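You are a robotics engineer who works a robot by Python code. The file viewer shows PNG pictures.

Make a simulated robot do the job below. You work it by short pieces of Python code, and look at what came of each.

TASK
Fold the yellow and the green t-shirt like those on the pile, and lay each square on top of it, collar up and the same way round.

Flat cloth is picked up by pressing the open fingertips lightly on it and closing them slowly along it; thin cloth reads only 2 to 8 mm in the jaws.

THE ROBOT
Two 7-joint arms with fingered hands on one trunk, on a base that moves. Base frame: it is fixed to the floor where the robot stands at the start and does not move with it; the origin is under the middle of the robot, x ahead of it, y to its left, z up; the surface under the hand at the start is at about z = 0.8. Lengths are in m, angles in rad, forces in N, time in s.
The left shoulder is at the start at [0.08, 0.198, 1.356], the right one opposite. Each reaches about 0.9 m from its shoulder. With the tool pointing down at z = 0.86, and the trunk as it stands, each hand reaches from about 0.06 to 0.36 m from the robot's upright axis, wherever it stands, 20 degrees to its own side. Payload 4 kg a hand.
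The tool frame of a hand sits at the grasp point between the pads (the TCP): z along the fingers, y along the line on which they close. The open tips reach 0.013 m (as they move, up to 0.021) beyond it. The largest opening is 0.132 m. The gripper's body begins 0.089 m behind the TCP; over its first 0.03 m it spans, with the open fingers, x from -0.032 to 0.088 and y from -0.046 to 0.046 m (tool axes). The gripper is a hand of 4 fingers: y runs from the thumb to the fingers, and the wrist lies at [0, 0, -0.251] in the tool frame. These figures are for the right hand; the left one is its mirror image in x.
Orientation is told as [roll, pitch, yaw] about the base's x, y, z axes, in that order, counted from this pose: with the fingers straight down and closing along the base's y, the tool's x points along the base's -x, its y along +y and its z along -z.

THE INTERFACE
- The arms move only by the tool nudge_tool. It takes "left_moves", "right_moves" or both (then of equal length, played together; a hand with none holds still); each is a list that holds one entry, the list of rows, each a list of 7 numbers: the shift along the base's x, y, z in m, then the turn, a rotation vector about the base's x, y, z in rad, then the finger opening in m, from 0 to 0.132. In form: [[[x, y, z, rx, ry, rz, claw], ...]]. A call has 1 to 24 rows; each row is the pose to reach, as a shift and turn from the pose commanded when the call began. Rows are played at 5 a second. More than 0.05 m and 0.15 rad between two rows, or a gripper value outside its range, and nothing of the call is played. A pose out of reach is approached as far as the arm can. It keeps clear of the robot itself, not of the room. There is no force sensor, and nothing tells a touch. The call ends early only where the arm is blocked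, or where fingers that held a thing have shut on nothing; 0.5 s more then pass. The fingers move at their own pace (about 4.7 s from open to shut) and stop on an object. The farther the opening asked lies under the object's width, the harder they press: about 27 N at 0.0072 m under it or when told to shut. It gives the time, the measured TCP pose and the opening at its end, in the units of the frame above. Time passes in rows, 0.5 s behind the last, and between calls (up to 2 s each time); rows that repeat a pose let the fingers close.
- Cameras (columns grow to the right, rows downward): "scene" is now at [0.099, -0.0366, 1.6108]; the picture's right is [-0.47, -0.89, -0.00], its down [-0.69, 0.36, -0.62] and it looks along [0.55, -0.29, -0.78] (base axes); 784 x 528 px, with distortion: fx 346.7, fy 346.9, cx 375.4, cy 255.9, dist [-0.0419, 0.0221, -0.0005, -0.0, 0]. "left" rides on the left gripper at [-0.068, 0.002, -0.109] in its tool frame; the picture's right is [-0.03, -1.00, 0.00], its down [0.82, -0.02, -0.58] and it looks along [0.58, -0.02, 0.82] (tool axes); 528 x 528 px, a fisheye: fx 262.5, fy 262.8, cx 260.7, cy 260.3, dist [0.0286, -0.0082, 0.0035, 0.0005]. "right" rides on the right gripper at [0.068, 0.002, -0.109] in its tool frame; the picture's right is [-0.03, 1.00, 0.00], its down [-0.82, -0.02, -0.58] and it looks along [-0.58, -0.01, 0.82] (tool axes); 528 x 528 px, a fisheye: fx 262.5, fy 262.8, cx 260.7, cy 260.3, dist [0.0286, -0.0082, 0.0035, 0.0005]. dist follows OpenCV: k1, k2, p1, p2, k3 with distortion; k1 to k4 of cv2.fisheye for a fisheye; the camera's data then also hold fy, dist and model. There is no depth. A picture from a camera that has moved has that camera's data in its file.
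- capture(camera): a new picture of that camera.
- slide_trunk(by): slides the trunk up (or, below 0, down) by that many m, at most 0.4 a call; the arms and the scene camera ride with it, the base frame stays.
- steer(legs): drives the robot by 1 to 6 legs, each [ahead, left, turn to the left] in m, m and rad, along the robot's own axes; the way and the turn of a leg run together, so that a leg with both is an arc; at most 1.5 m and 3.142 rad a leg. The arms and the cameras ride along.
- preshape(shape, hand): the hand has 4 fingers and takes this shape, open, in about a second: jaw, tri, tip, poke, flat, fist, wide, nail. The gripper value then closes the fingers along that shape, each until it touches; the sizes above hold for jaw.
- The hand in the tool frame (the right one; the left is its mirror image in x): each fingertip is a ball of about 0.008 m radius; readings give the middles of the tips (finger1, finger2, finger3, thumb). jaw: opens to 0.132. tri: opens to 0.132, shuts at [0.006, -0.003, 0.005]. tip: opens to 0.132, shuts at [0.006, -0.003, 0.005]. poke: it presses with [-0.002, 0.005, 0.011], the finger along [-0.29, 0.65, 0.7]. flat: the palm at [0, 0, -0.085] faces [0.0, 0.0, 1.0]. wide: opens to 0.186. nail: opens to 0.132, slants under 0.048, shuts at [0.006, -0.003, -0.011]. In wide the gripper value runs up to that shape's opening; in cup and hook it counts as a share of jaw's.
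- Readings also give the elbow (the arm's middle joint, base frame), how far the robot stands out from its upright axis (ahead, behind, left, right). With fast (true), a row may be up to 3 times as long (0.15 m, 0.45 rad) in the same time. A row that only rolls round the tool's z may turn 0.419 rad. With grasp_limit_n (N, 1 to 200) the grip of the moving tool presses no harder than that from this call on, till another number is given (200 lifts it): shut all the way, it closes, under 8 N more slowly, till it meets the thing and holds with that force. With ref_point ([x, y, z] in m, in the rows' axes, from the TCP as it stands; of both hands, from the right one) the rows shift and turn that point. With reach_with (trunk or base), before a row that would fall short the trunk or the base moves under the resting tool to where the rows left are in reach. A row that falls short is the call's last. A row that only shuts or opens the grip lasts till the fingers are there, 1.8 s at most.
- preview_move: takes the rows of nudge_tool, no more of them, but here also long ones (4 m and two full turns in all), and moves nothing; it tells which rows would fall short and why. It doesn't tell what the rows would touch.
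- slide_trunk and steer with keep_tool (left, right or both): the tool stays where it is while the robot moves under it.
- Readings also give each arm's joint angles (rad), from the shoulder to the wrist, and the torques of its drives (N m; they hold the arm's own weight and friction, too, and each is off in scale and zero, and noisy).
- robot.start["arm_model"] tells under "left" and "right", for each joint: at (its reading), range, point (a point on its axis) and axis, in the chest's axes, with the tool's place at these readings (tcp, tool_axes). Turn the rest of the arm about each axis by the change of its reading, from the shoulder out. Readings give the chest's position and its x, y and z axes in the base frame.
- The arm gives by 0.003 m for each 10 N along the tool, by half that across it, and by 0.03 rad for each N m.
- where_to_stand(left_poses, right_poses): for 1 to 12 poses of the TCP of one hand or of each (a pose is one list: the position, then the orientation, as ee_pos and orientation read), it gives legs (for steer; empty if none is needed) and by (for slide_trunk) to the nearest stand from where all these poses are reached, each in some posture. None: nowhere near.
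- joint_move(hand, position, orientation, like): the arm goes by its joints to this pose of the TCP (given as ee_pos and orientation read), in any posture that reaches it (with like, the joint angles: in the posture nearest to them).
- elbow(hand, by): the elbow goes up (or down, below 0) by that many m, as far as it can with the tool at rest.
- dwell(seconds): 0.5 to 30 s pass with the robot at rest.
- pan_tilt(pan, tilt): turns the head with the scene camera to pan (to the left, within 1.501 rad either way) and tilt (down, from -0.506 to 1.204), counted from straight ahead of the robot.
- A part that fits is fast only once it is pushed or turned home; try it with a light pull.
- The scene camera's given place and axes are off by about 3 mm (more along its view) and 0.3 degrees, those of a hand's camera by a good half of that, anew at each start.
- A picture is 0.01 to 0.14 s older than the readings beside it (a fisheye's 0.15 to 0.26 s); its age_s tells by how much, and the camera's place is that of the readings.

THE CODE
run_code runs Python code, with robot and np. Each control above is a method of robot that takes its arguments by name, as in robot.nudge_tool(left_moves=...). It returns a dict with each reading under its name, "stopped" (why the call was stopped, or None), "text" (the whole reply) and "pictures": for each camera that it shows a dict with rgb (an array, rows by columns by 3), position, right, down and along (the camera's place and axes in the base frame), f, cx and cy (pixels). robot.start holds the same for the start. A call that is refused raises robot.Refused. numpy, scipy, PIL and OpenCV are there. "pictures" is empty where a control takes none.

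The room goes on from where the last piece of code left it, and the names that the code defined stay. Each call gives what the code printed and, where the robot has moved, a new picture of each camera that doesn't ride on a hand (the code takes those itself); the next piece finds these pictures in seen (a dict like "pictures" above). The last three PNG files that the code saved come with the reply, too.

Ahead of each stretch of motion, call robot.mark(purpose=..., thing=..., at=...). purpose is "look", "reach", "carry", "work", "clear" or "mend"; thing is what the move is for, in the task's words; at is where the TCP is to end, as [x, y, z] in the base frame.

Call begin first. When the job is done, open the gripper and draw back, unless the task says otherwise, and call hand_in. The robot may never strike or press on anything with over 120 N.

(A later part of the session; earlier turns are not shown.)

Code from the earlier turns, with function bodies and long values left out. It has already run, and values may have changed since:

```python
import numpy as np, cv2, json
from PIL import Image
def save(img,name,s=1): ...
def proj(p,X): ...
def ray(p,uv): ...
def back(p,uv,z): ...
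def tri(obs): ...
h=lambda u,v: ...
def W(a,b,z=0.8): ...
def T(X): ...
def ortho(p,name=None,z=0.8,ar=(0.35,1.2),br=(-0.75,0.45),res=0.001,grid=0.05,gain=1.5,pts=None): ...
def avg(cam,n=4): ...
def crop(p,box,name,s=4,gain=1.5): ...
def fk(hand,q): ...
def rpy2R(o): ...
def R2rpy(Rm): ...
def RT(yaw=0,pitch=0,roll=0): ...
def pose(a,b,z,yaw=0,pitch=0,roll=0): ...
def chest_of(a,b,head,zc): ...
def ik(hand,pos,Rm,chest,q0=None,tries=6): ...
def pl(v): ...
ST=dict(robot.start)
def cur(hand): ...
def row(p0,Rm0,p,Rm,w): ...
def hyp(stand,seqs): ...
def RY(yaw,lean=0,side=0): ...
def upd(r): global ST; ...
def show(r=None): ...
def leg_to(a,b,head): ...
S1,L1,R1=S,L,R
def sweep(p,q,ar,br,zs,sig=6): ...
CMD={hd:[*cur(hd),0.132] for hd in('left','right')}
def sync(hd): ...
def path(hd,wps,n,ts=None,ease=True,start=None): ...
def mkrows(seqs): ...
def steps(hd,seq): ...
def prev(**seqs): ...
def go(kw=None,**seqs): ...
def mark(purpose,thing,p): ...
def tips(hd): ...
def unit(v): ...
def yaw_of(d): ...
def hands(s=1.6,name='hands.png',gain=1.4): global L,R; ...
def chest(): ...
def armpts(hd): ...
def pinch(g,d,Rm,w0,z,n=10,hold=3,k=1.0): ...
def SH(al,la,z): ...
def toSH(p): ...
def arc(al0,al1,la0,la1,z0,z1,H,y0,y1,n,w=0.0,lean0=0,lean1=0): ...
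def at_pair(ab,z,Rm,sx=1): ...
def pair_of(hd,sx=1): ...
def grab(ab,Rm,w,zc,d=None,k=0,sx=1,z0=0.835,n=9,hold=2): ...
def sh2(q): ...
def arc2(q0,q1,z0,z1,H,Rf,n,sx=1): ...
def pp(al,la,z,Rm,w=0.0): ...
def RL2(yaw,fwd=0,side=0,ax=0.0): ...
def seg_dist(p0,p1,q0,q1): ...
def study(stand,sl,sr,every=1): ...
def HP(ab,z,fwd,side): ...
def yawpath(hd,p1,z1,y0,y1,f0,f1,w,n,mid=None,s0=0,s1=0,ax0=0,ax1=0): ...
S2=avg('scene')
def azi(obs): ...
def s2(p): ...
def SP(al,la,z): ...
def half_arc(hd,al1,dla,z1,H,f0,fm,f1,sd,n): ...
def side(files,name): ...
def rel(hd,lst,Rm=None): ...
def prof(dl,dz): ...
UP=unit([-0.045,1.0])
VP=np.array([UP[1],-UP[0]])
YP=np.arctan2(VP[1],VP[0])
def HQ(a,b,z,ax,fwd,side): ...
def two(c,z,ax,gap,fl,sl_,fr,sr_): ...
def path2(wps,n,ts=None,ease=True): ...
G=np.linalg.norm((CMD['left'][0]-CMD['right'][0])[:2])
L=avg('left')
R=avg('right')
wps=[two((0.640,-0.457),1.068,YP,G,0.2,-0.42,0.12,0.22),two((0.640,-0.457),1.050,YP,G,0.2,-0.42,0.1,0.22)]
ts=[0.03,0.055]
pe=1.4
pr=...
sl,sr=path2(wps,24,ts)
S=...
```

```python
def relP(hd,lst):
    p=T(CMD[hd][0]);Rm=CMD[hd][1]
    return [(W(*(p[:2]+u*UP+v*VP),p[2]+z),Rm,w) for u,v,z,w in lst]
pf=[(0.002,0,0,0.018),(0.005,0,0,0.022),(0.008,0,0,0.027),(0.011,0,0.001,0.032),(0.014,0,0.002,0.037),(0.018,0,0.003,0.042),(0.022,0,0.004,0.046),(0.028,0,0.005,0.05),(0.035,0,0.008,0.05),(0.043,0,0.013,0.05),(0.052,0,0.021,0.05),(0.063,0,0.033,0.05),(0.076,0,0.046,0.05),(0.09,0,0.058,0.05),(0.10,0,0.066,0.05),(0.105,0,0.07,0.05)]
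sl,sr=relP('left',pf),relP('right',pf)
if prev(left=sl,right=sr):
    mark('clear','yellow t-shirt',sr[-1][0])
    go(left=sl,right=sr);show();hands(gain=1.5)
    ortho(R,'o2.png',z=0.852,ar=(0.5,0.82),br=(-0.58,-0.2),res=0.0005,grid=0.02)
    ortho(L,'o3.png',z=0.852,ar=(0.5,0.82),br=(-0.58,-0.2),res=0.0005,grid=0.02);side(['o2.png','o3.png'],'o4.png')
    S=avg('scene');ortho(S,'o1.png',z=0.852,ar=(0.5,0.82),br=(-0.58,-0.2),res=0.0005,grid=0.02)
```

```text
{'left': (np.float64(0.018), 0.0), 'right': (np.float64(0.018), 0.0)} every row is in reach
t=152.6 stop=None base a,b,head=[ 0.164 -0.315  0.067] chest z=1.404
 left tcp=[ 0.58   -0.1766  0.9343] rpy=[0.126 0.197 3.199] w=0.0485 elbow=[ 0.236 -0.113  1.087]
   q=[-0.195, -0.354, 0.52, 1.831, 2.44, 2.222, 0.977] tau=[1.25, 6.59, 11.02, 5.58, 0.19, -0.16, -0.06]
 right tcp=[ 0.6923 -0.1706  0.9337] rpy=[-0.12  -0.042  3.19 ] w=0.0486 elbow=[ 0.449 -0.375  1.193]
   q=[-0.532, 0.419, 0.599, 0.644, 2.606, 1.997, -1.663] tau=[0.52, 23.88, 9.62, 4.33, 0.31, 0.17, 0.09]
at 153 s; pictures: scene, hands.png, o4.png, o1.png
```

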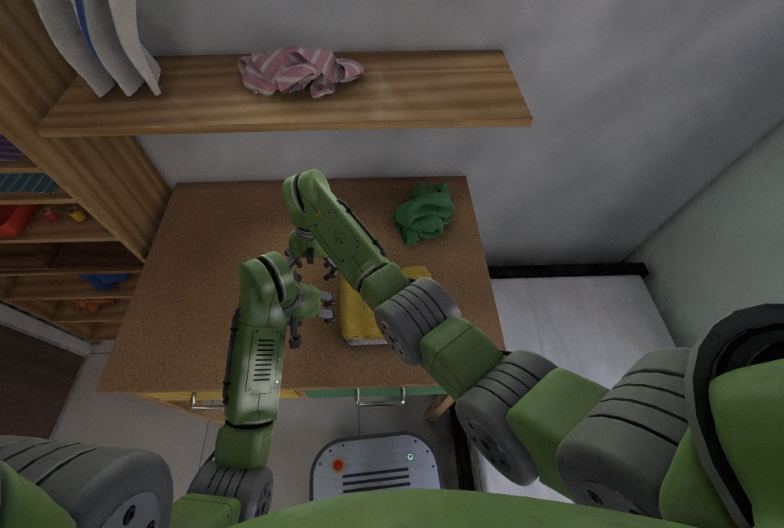

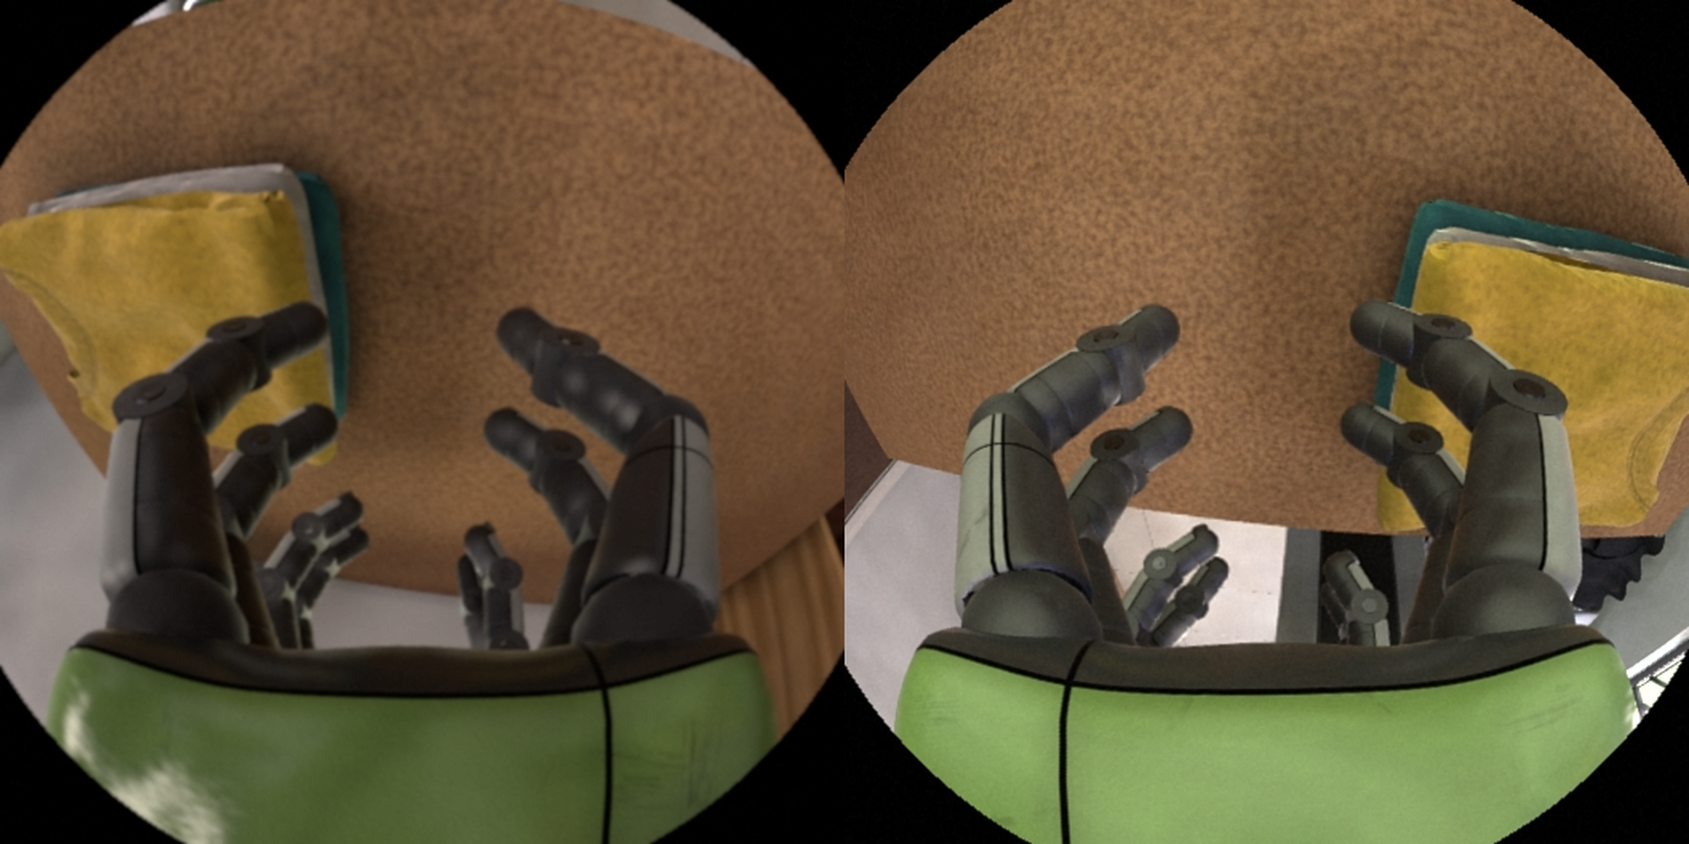

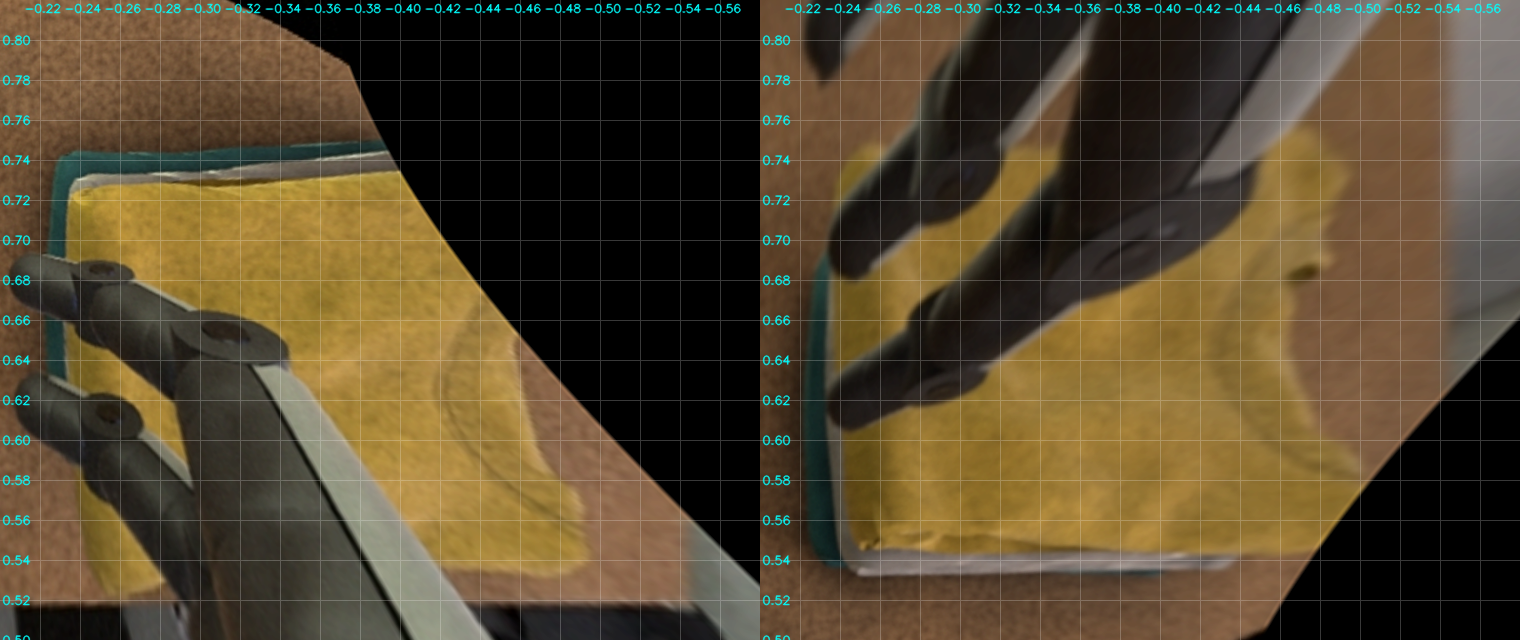

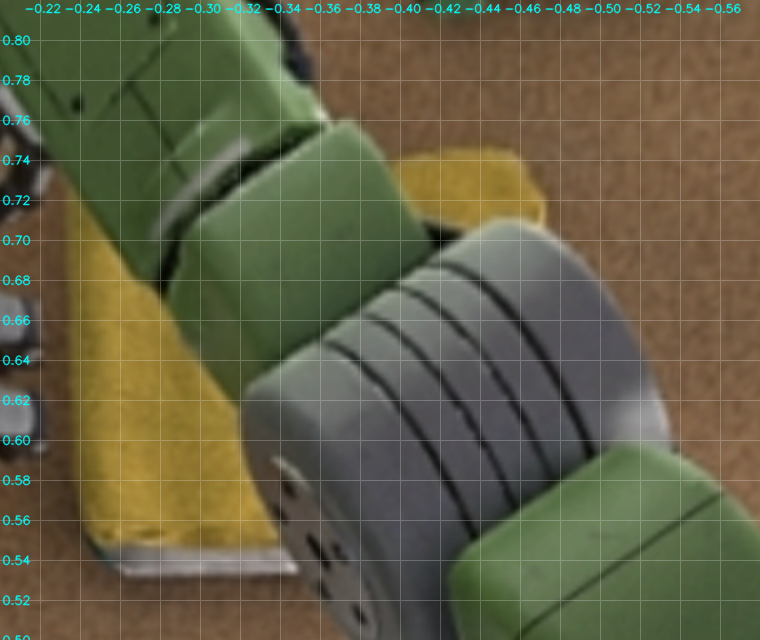

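```python
S=avg('scene',6)
crop(S,(380,170,470,255),'a.png',9,2.4);crop(S2,(550,235,660,330),'b.png',8.05,2.4)
ia=Image.open('a.png');ib=Image.open('b.png').resize((886,765));Image.fromarray(np.hstack([np.array(ia),np.array(ib)])).save('c1.png')
import os;os.remove('a.png');os.remove('b.png')
crop(R1,(190,310,310,410),'c2.png',8,2.4)
```

```text
at 153 s; pictures: c1.png, c2.png
```

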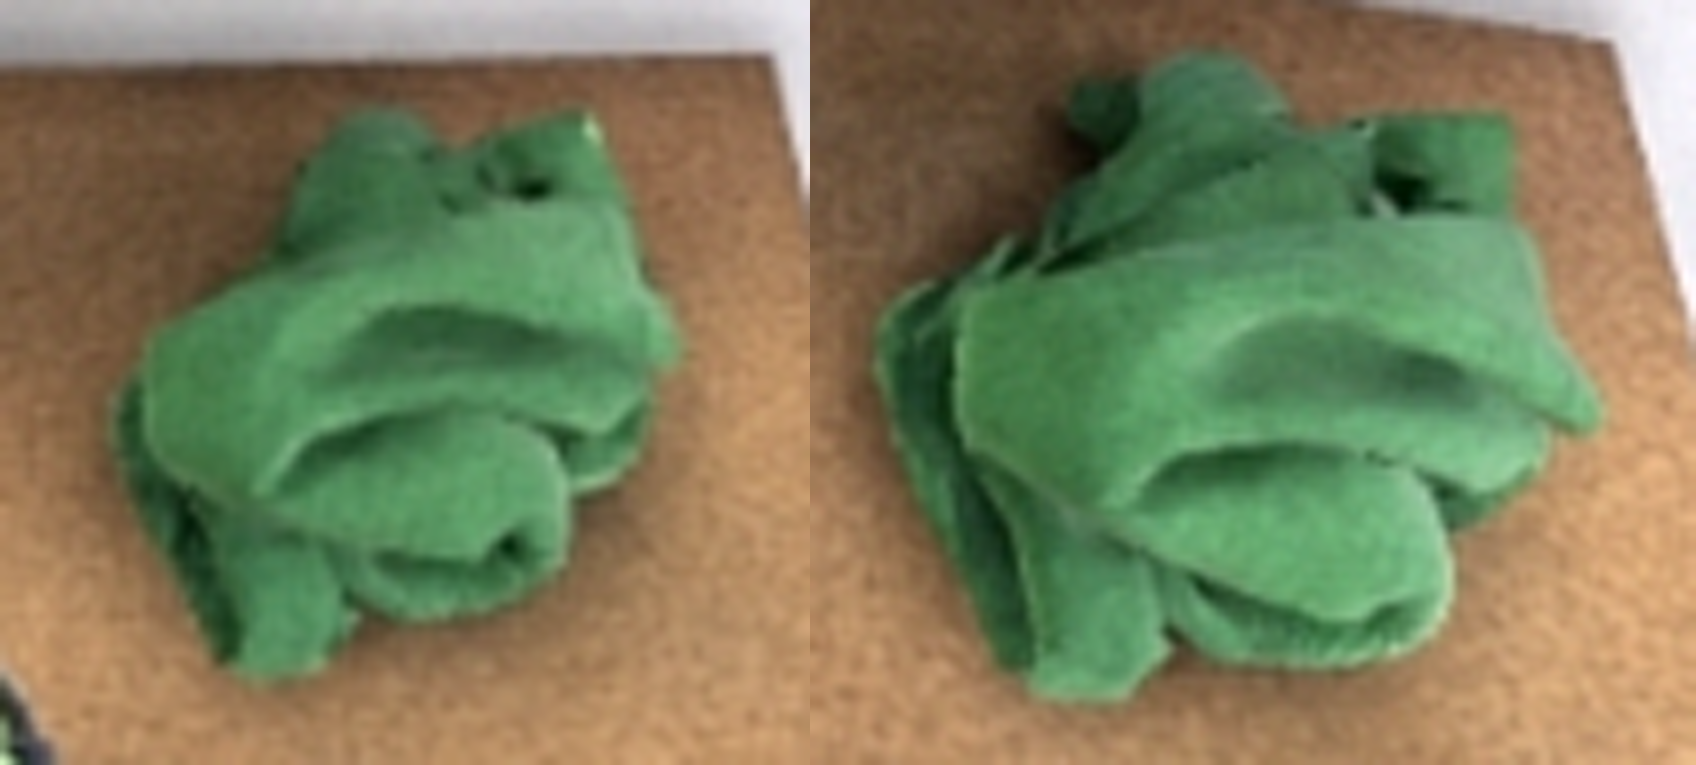

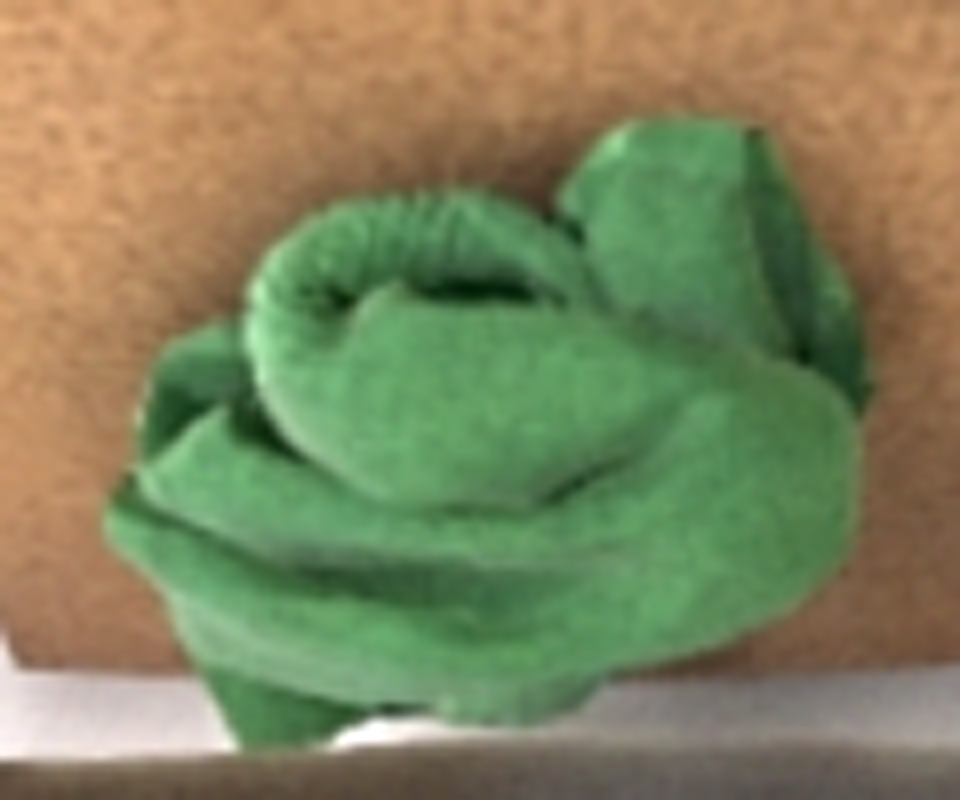

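```python
Rg=RL2(np.pi,0.55,0,0)
sr=path('right',[(W(0.80,-0.33,0.955),RL2(np.pi,0.35,0.05,0),0.06),(W(0.885,-0.485,0.955),Rg,0.06)],14)
for p,Rm,w in sr[::3]: print(np.round(T(p-Rm[:,2]*0.251),3),end=' ')
if prev(right=sr):
    mark('reach','green t-shirt',sr[-1][0])
    go(right=sr[:9]);Ra=avg('right',1)
    go(right=sr[9:]);show()
    R=avg('right',5);S=avg('scene',4)
    save(np.clip(R['rgb']*1.7,0,255).astype(np.uint8),'r.png',2.2)
    save(np.clip(Ra['rgb']*1.7,0,255).astype(np.uint8),'ra.png',2.2)
```

```text
[ 0.704 -0.213  1.186] [ 0.708 -0.26   1.195] [ 0.713 -0.329  1.193] [ 0.733 -0.407  1.181] [ 0.75  -0.471  1.171] {'right': (np.float64(0.034), 0.067)} every row is in reach
t=157.0 stop=None base a,b,head=[ 0.164 -0.315  0.067] chest z=1.404
 left tcp=[ 0.5811 -0.1771  0.9337] rpy=[0.124 0.197 3.199] w=0.0485 elbow=[ 0.237 -0.112  1.087]
   q=[-0.194, -0.353, 0.518, 1.829, 2.442, 2.22, 0.977] tau=[0.73, 6.47, 11.25, 5.58, 0.1, -0.1, -0.02]
 right tcp=[ 0.8856 -0.4821  0.9544] rpy=[-2.000e-03  5.500e-01  3.146e+00] w=0.0586 elbow=[ 0.445 -0.497  1.154]
   q=[0.024, 0.223, 0.609, 0.911, 2.716, 1.408, -1.927] tau=[0.99, 20.45, 10.17, 5.78, 0.08, -0.43, 0.05]
at 157 s; pictures: scene, r.png, ra.png
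```

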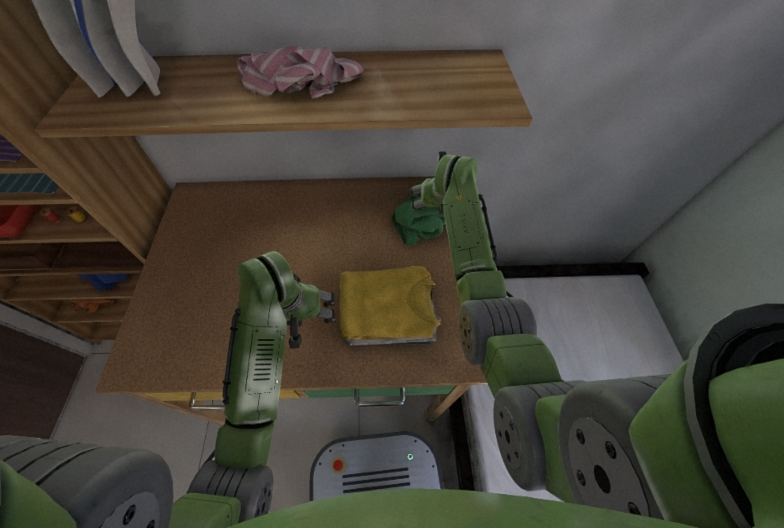

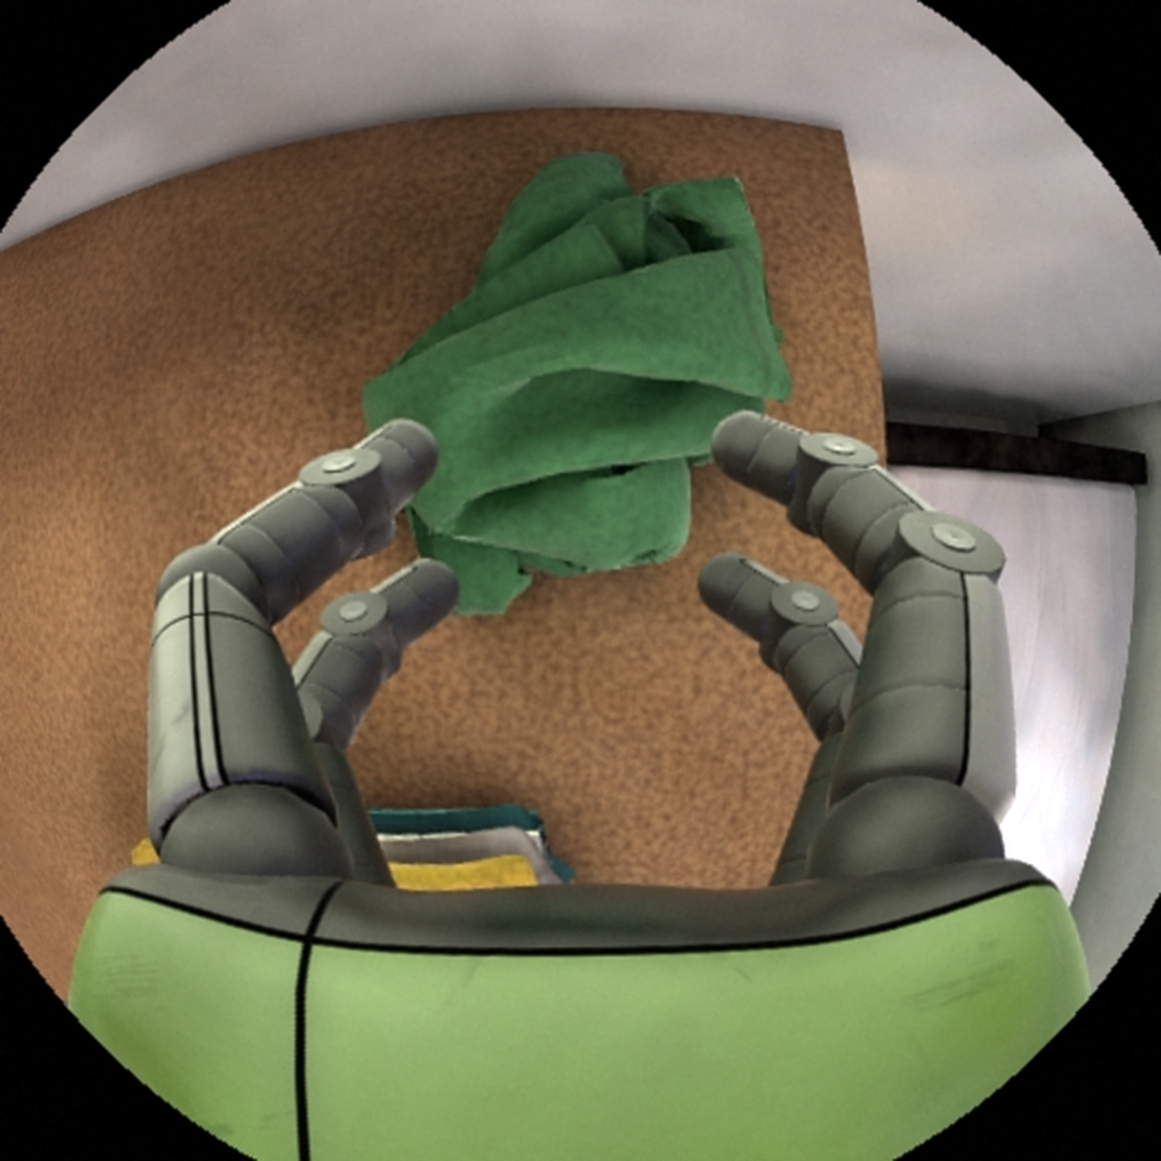

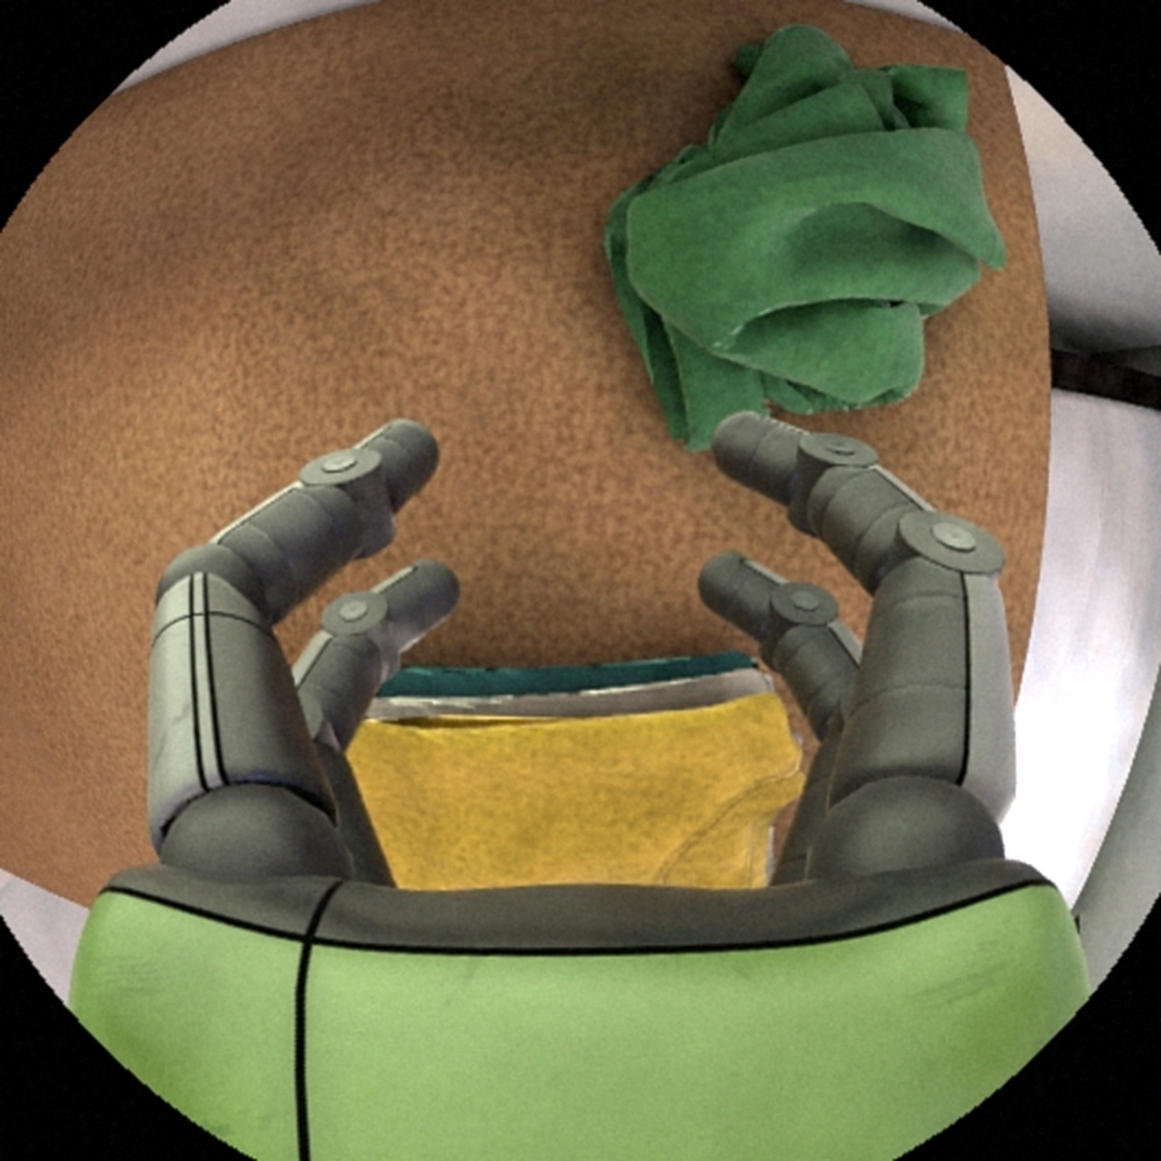

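```python
R=avg('right',10)
def enh(p,box,name,s=5,lo=2,hi=99.7,ch=1):
    x0,y0,x1,y1=box; g=p['rgb'][y0:y1,x0:x1].astype(np.float32)
    m=(g[...,1]>g[...,0]*1.15)
    v=g[...,1]; top=np.percentile(v[m],hi) if m.sum()>50 else v.max()
    im=cv2.resize(g,None,fx=s,fy=s,interpolation=cv2.INTER_CUBIC)
    bl=cv2.GaussianBlur(im,(0,0),2.5*s); im=im+1.0*(im-bl)
    im=255*np.clip(im/top*0.9,0,1)**0.85
    Image.fromarray(im.astype(np.uint8)).save(name)
enh(R,(155,55,375,290),'c1.png',5)
enh(Ra,(265,0,470,215),'c2.png',5)
ortho(S,'o1.png',z=0.857,ar=(0.5,0.82),br=(-0.58,-0.2),res=0.0005,grid=0.02);
```

```text
at 157 s; pictures: c1.png, c2.png, o1.png
```

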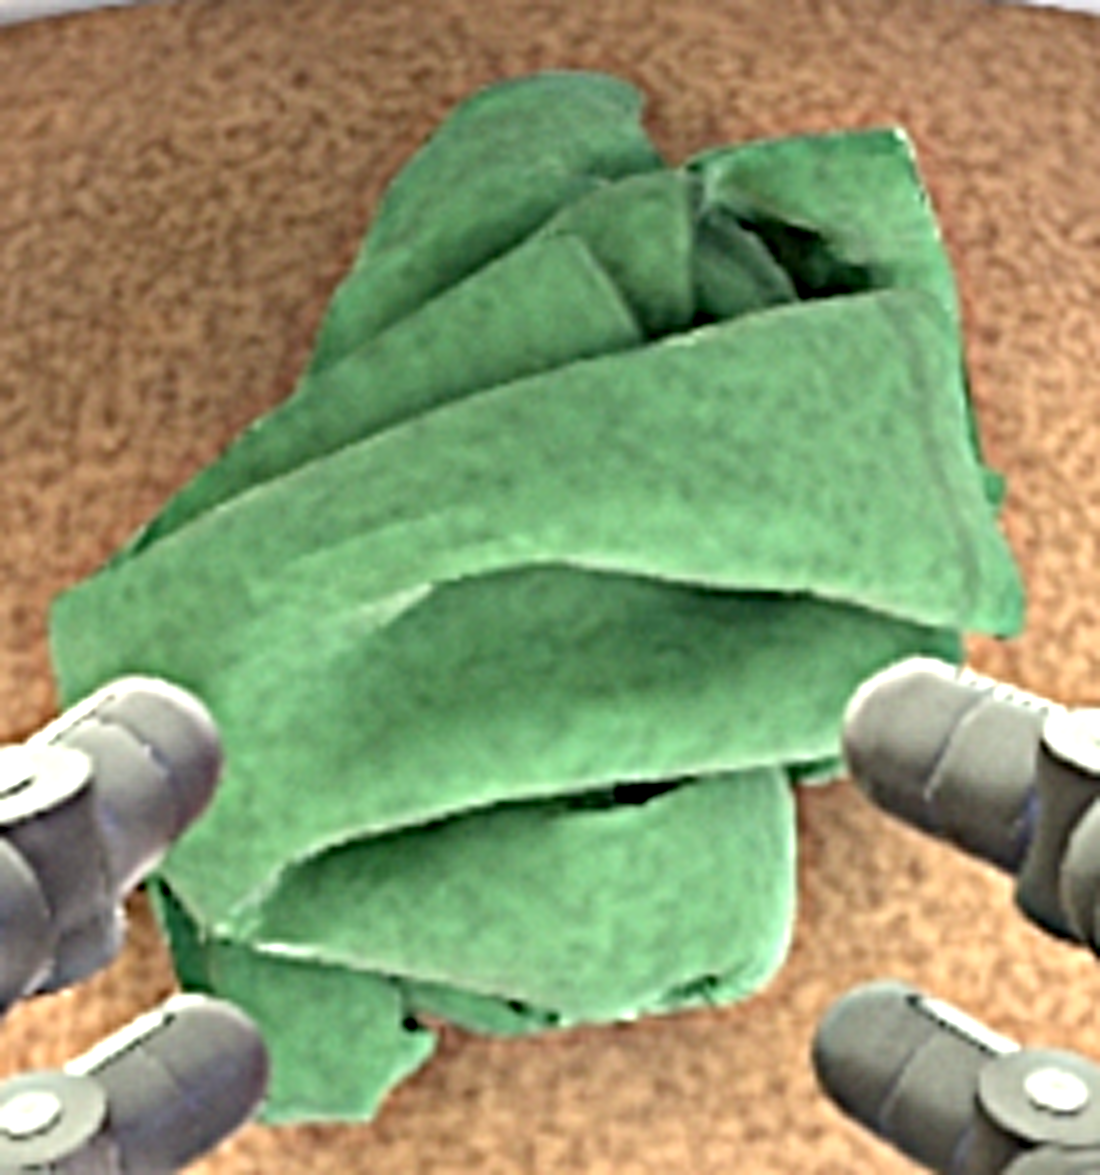

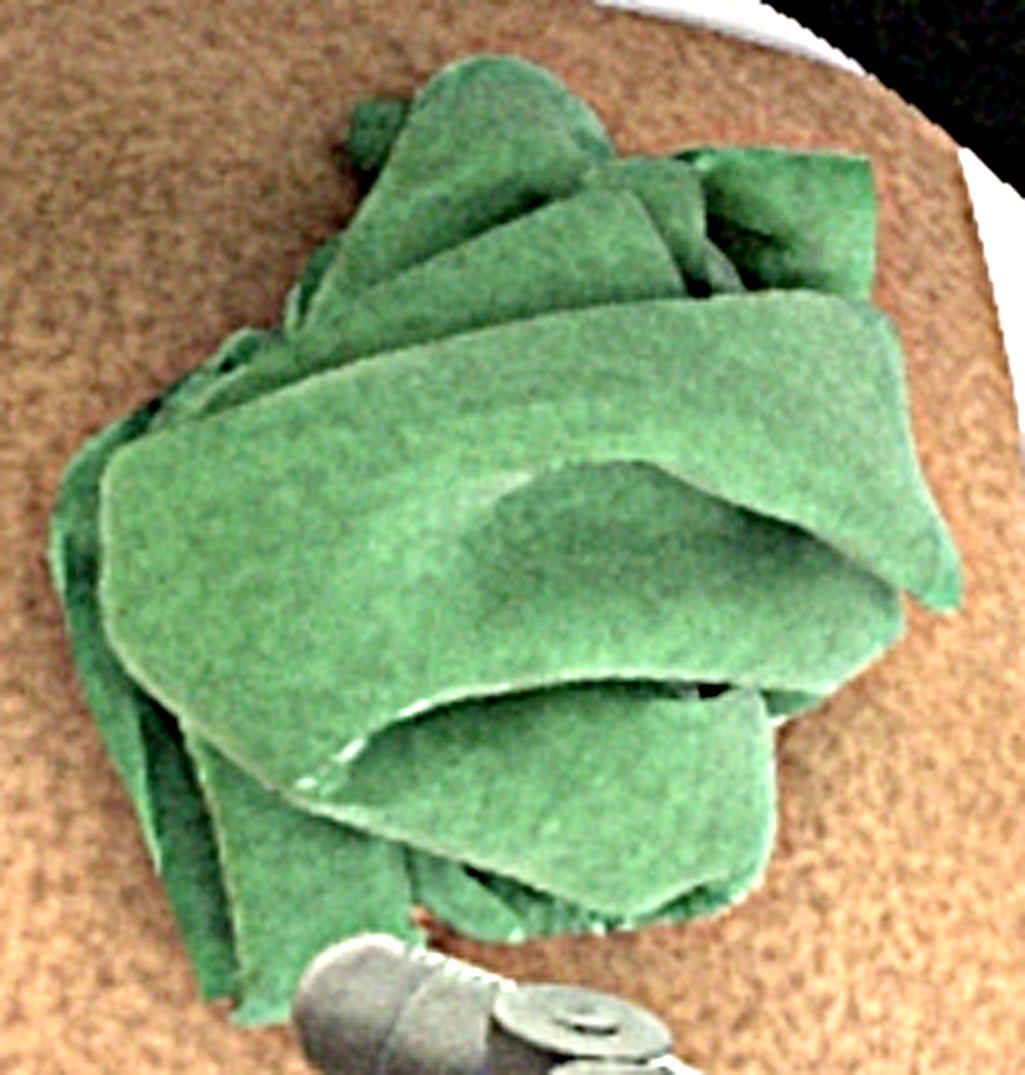

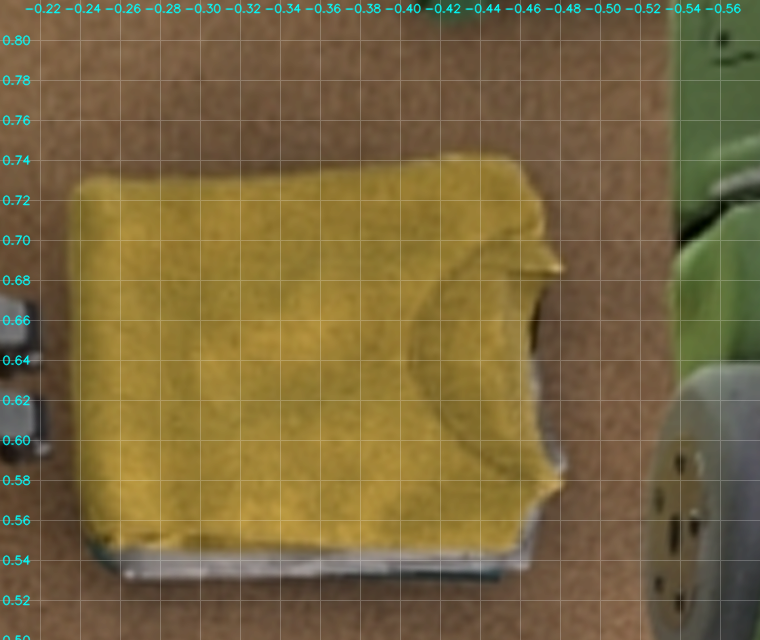

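```python
f1=lambda u,v:(155+(u+.5)/5-.5,55+(v+.5)/5-.5);f2=lambda u,v:(265+(u+.5)/5-.5,(v+.5)/5-.5)
for nm,p,q in[('A',(1015,635),(955,608)),('B',(935,290),(885,312)),('C',(550,562),(600,460)),('D',(215,935),(305,790)),('E',(570,235),(622,188)),('F',(900,128),(868,157)),('G',(785,770),(768,690)),('H',(50,600),(108,460))]:
    X,e=tri([(R,f1(*p)),(Ra,f2(*q))]);print(nm,np.round(T(X),3),e[0])
```

```text
A [ 0.944 -0.576  0.843] [0.2 0.5]
B [ 1.013 -0.563  0.849] [0.5 1.7]
C [ 0.956 -0.486  0.852] [-0.5 -1.2]
D [ 0.888 -0.424  0.85 ] [0.3 0.7]
E [ 1.013 -0.491  0.868] [0.1 0.3]
F [ 1.041 -0.554  0.867] [0.2 0.6]
G [ 0.92  -0.531  0.832] [-0.2 -0.6]
H [ 0.953 -0.391  0.847] [0.6 1.4]
at 157 s; pictures: none, as the robot has not moved
```

```python
mark('reach','green t-shirt',W(0.98,-0.55,0.85))
r=upd(robot.steer(legs=[leg_to(0.26,-0.265,0.05)],keep_tool='right'));show()
for hd in CMD: sync(hd)
Rg=RL2(np.pi+0.12,0.5,0,0.12);wg=0.06
pG=np.array([0.967,-0.548])
sr=path('right',[(at_pair(pG+[-0.02,0.015],0.905,Rg,-1),Rg,wg),(at_pair(pG,0.875,Rg,-1),Rg,wg)],8)
for p,Rm,w in sr[::2]: print(np.round(T(p-Rm[:,2]*0.251),3),end=' ')
if prev(right=sr):
    go(right=sr);show()
    R=avg('right',4);save(np.clip(R['rgb']*1.7,0,255).astype(np.uint8),'r.png',2.2)
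    ortho(R,'o1.png',z=0.85,ar=(0.84,1.1),br=(-0.65,-0.38),res=0.0004,grid=0.02,gain=2,pts=tips('right'));
```

```text
t=159.8 stop=None base a,b,head=[ 0.262 -0.266  0.055] chest z=1.404
 left tcp=[ 0.6774 -0.1326  0.9337] rpy=[0.126 0.197 3.183] w=0.0485 elbow=[ 0.335 -0.062  1.087]
   q=[-0.194, -0.353, 0.518, 1.829, 2.442, 2.22, 0.977] tau=[0.61, 6.64, 11.05, 5.41, 0.22, -0.19, 0.01]
 right tcp=[ 0.8846 -0.4815  0.9546] rpy=[0.    0.552 3.139] w=0.0586 elbow=[ 0.447 -0.463  1.121]
   q=[0.117, -0.173, 0.784, 1.237, 2.723, 1.539, -2.08] tau=[-0.42, 15.56, 9.2, 5.36, 0.08, -0.25, 0.12]

[ 0.763 -0.489  1.168] [ 0.795 -0.512  1.162] [ 0.831 -0.538  1.144] [ 0.855 -0.556  1.12 ] {'right': (np.float64(0.021), 0.028)} right hand would fall short: row 6, 7, 8 (row 6: joint 5 at its end (1 is at the shoulder); short by 0.004 m and 0.0 rad; another posture of the arm reaches the last pose; with reach_with the robot looks for a place from which the rows are in reach)
at 160 s; pictures: scene
```

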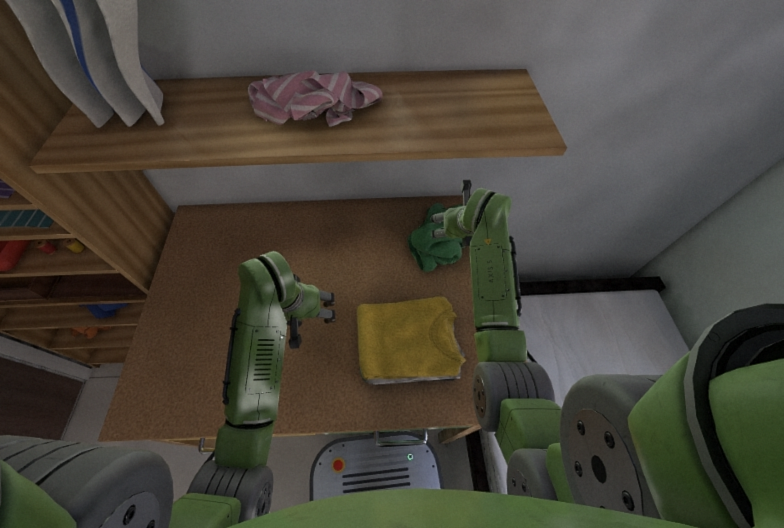

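```python
Rg=RL2(np.pi-0.1,0.48,-0.04,-0.1)
sr=path('right',[(at_pair(pG+[-0.04,0.025],0.90,Rg,-1),Rg,wg),(at_pair(pG,0.872,Rg,-1),Rg,wg)],8)
for p,Rm,w in sr[::2]: print(np.round(T(p-Rm[:,2]*0.251),3),end=' ')
if prev(right=sr+[(at_pair(pG,0.825,Rg,-1),Rg,wg)]):
    go(right=sr);show()
    R=avg('right',4);save(np.clip(R['rgb']*1.7,0,255).astype(np.uint8),'r.png',2.2)
    ortho(R,'o1.png',z=0.85,ar=(0.84,1.1),br=(-0.65,-0.38),res=0.0004,grid=0.02,gain=2,pts=tips('right'));
```

```text
[ 0.761 -0.483  1.165] [ 0.789 -0.492  1.153] [ 0.827 -0.503  1.135] [ 0.856 -0.522  1.114] {'right': (np.float64(0.047), 0.033)} every row is in reach
t=161.9 stop=None base a,b,head=[ 0.262 -0.266  0.055] chest z=1.404
 left tcp=[ 0.677  -0.133   0.9339] rpy=[0.124 0.197 3.183] w=0.0485 elbow=[ 0.334 -0.063  1.087]
   q=[-0.194, -0.354, 0.518, 1.831, 2.442, 2.22, 0.977] tau=[0.55, 6.3, 11.04, 6.05, 0.15, -0.11, 0.0]
 right tcp=[ 0.9802 -0.5491  0.8848] rpy=[0.044 0.478 3.052] w=0.0586 elbow=[ 0.564 -0.486  1.162]
   q=[0.192, 0.415, 0.403, 0.7, 2.78, 1.216, -1.936] tau=[0.13, 22.66, 9.86, 5.57, 0.03, -0.28, 0.1]
at 162 s; pictures: scene, r.png, o1.png
```

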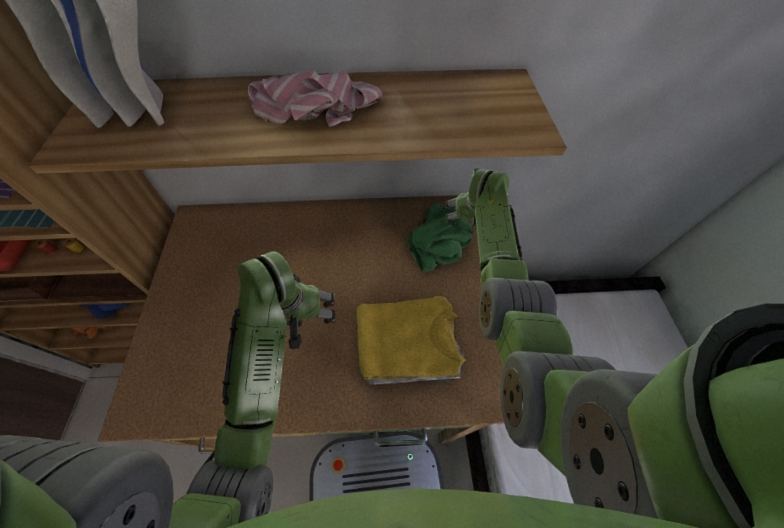

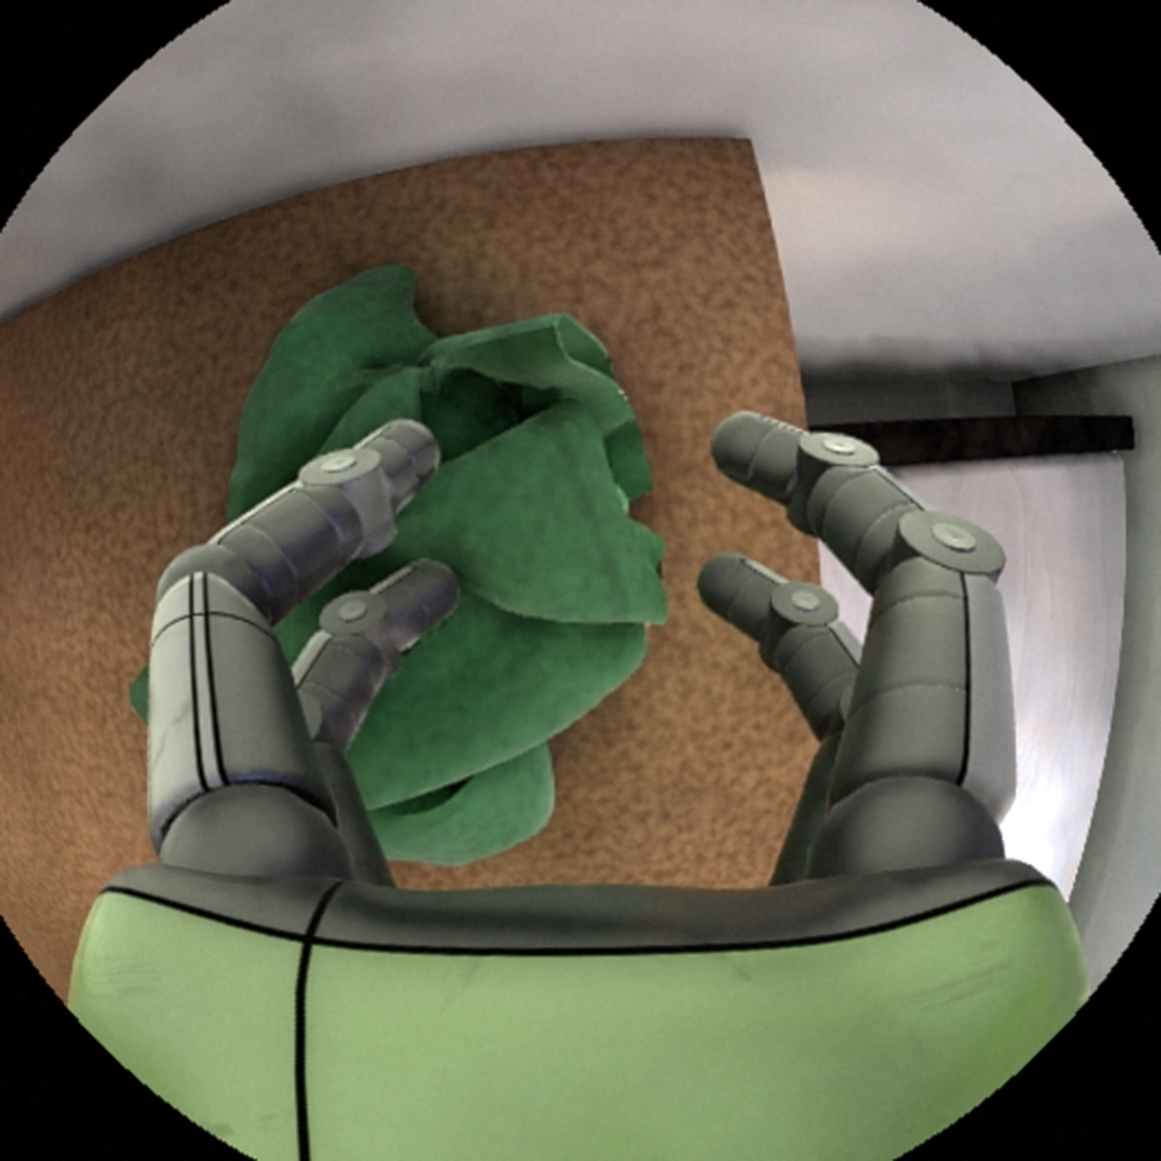

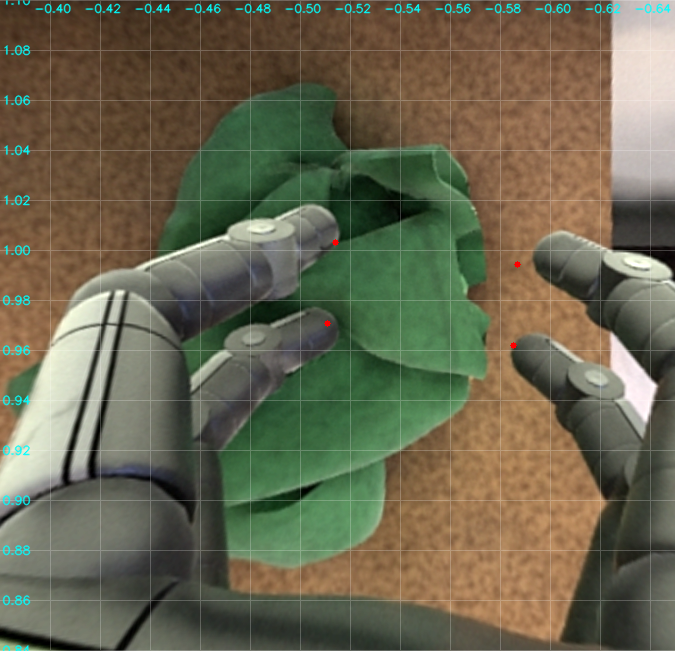

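```python
sr=grab(pG+[0.003,0],Rg,wg,0.836,None,0,sx=-1,z0=0.872,n=11)
mark('reach','green t-shirt',sr[-1][0])
go(right=sr);show();print(ST['right_fingertips'])
R=avg('right',2);save(np.clip(R['rgb']*1.9,0,255).astype(np.uint8),'r.png',2)
```

```text
STOPPED clock: 165.6
left_ee_pos: [0.582, -0.3707, 0.9339]
left_orientation: [0.124, 0.197, 2.81]
left_width: 0.0485
left_shape: jaw
left_fingertips: [[-0.0174, 0.0337, 0.0054], [0.0183, 0.0334, 0.0049], [0.0189, -0.032, 0.0047], [-0.0178, -0.0321, 0.006]]
left_joint angles: [-0.194, -0.354, 0.518, 1.831, 2.442, 2.22, 0.977]
left_joint torques: [0.78, 6.51, 10.98, 5.59, 0.2, -0.17, 0.0]
left_elbow: [0.2881, -0.18, 1.087]
right_ee_pos: [0.7149, -0.87, 0.8486]
right_orientation: [0.044, 0.478, 2.679]
right_width: 0.0317
right_shape: jaw
right_fingertips: [[0.0176, 0.0232, 0.005], [-0.0179, 0.0262, 0.0058], [-0.0174, -0.026, 0.0058], [0.0182, -0.0237, 0.0052]]
right_joint angles: [0.192, 0.517, 0.271, 0.599, 2.829, 1.058, -1.88]
right_joint torques: [0.21, 23.24, 9.3, 4.93, 0.3, -0.23, 0.04]
right_elbow: [0.359, -0.664, 1.165]
right joints allow a turn about the tool's z of: [4.887, -1.047]
trunk travel left (down, up): [-0.813, 0.027]
robot x, y, heading: [0.1474, -0.3429, -0.318]
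stands out: [0.74, 0.28, 0.28, 0.38]
chest position: [0.1488, -0.3421, 1.4038]
chest axes: [[0.9498, -0.3128, -0.0022], [0.3128, 0.9498, 0.0005], [0.0019, -0.0012, 1.0]]
head pan, tilt: [-0.099, 1.0]
stopped in row 10 (right hand): the held thing left the tool; the commanded pose is now the measured one
t=165.6 stop=stopped in row 10 (right hand): the held thing left the tool; the commanded pose is now the measured one base a,b,head=[ 0.262 -0.266  0.055] chest z=1.404
 left tcp=[ 0.6771 -0.1331  0.9339] rpy=[0.124 0.197 3.183] w=0.0485 elbow=[ 0.334 -0.063  1.087]
   q=[-0.194, -0.354, 0.518, 1.831, 2.442, 2.22, 0.977] tau=[0.78, 6.51, 10.98, 5.59, 0.2, -0.17, 0.0]
 right tcp=[ 0.9828 -0.5497  0.8486] rpy=[0.044 0.478 3.052] w=0.0317 elbow=[ 0.576 -0.488  1.165]
   q=[0.192, 0.517, 0.271, 0.599, 2.829, 1.058, -1.88] tau=[0.21, 23.24, 9.3, 4.93, 0.3, -0.23, 0.04]

[[0.0176, 0.0232, 0.005], [-0.0179, 0.0262, 0.0058], [-0.0174, -0.026, 0.0058], [0.0182, -0.0237, 0.0052]]
at 166 s; pictures: scene, r.png
```

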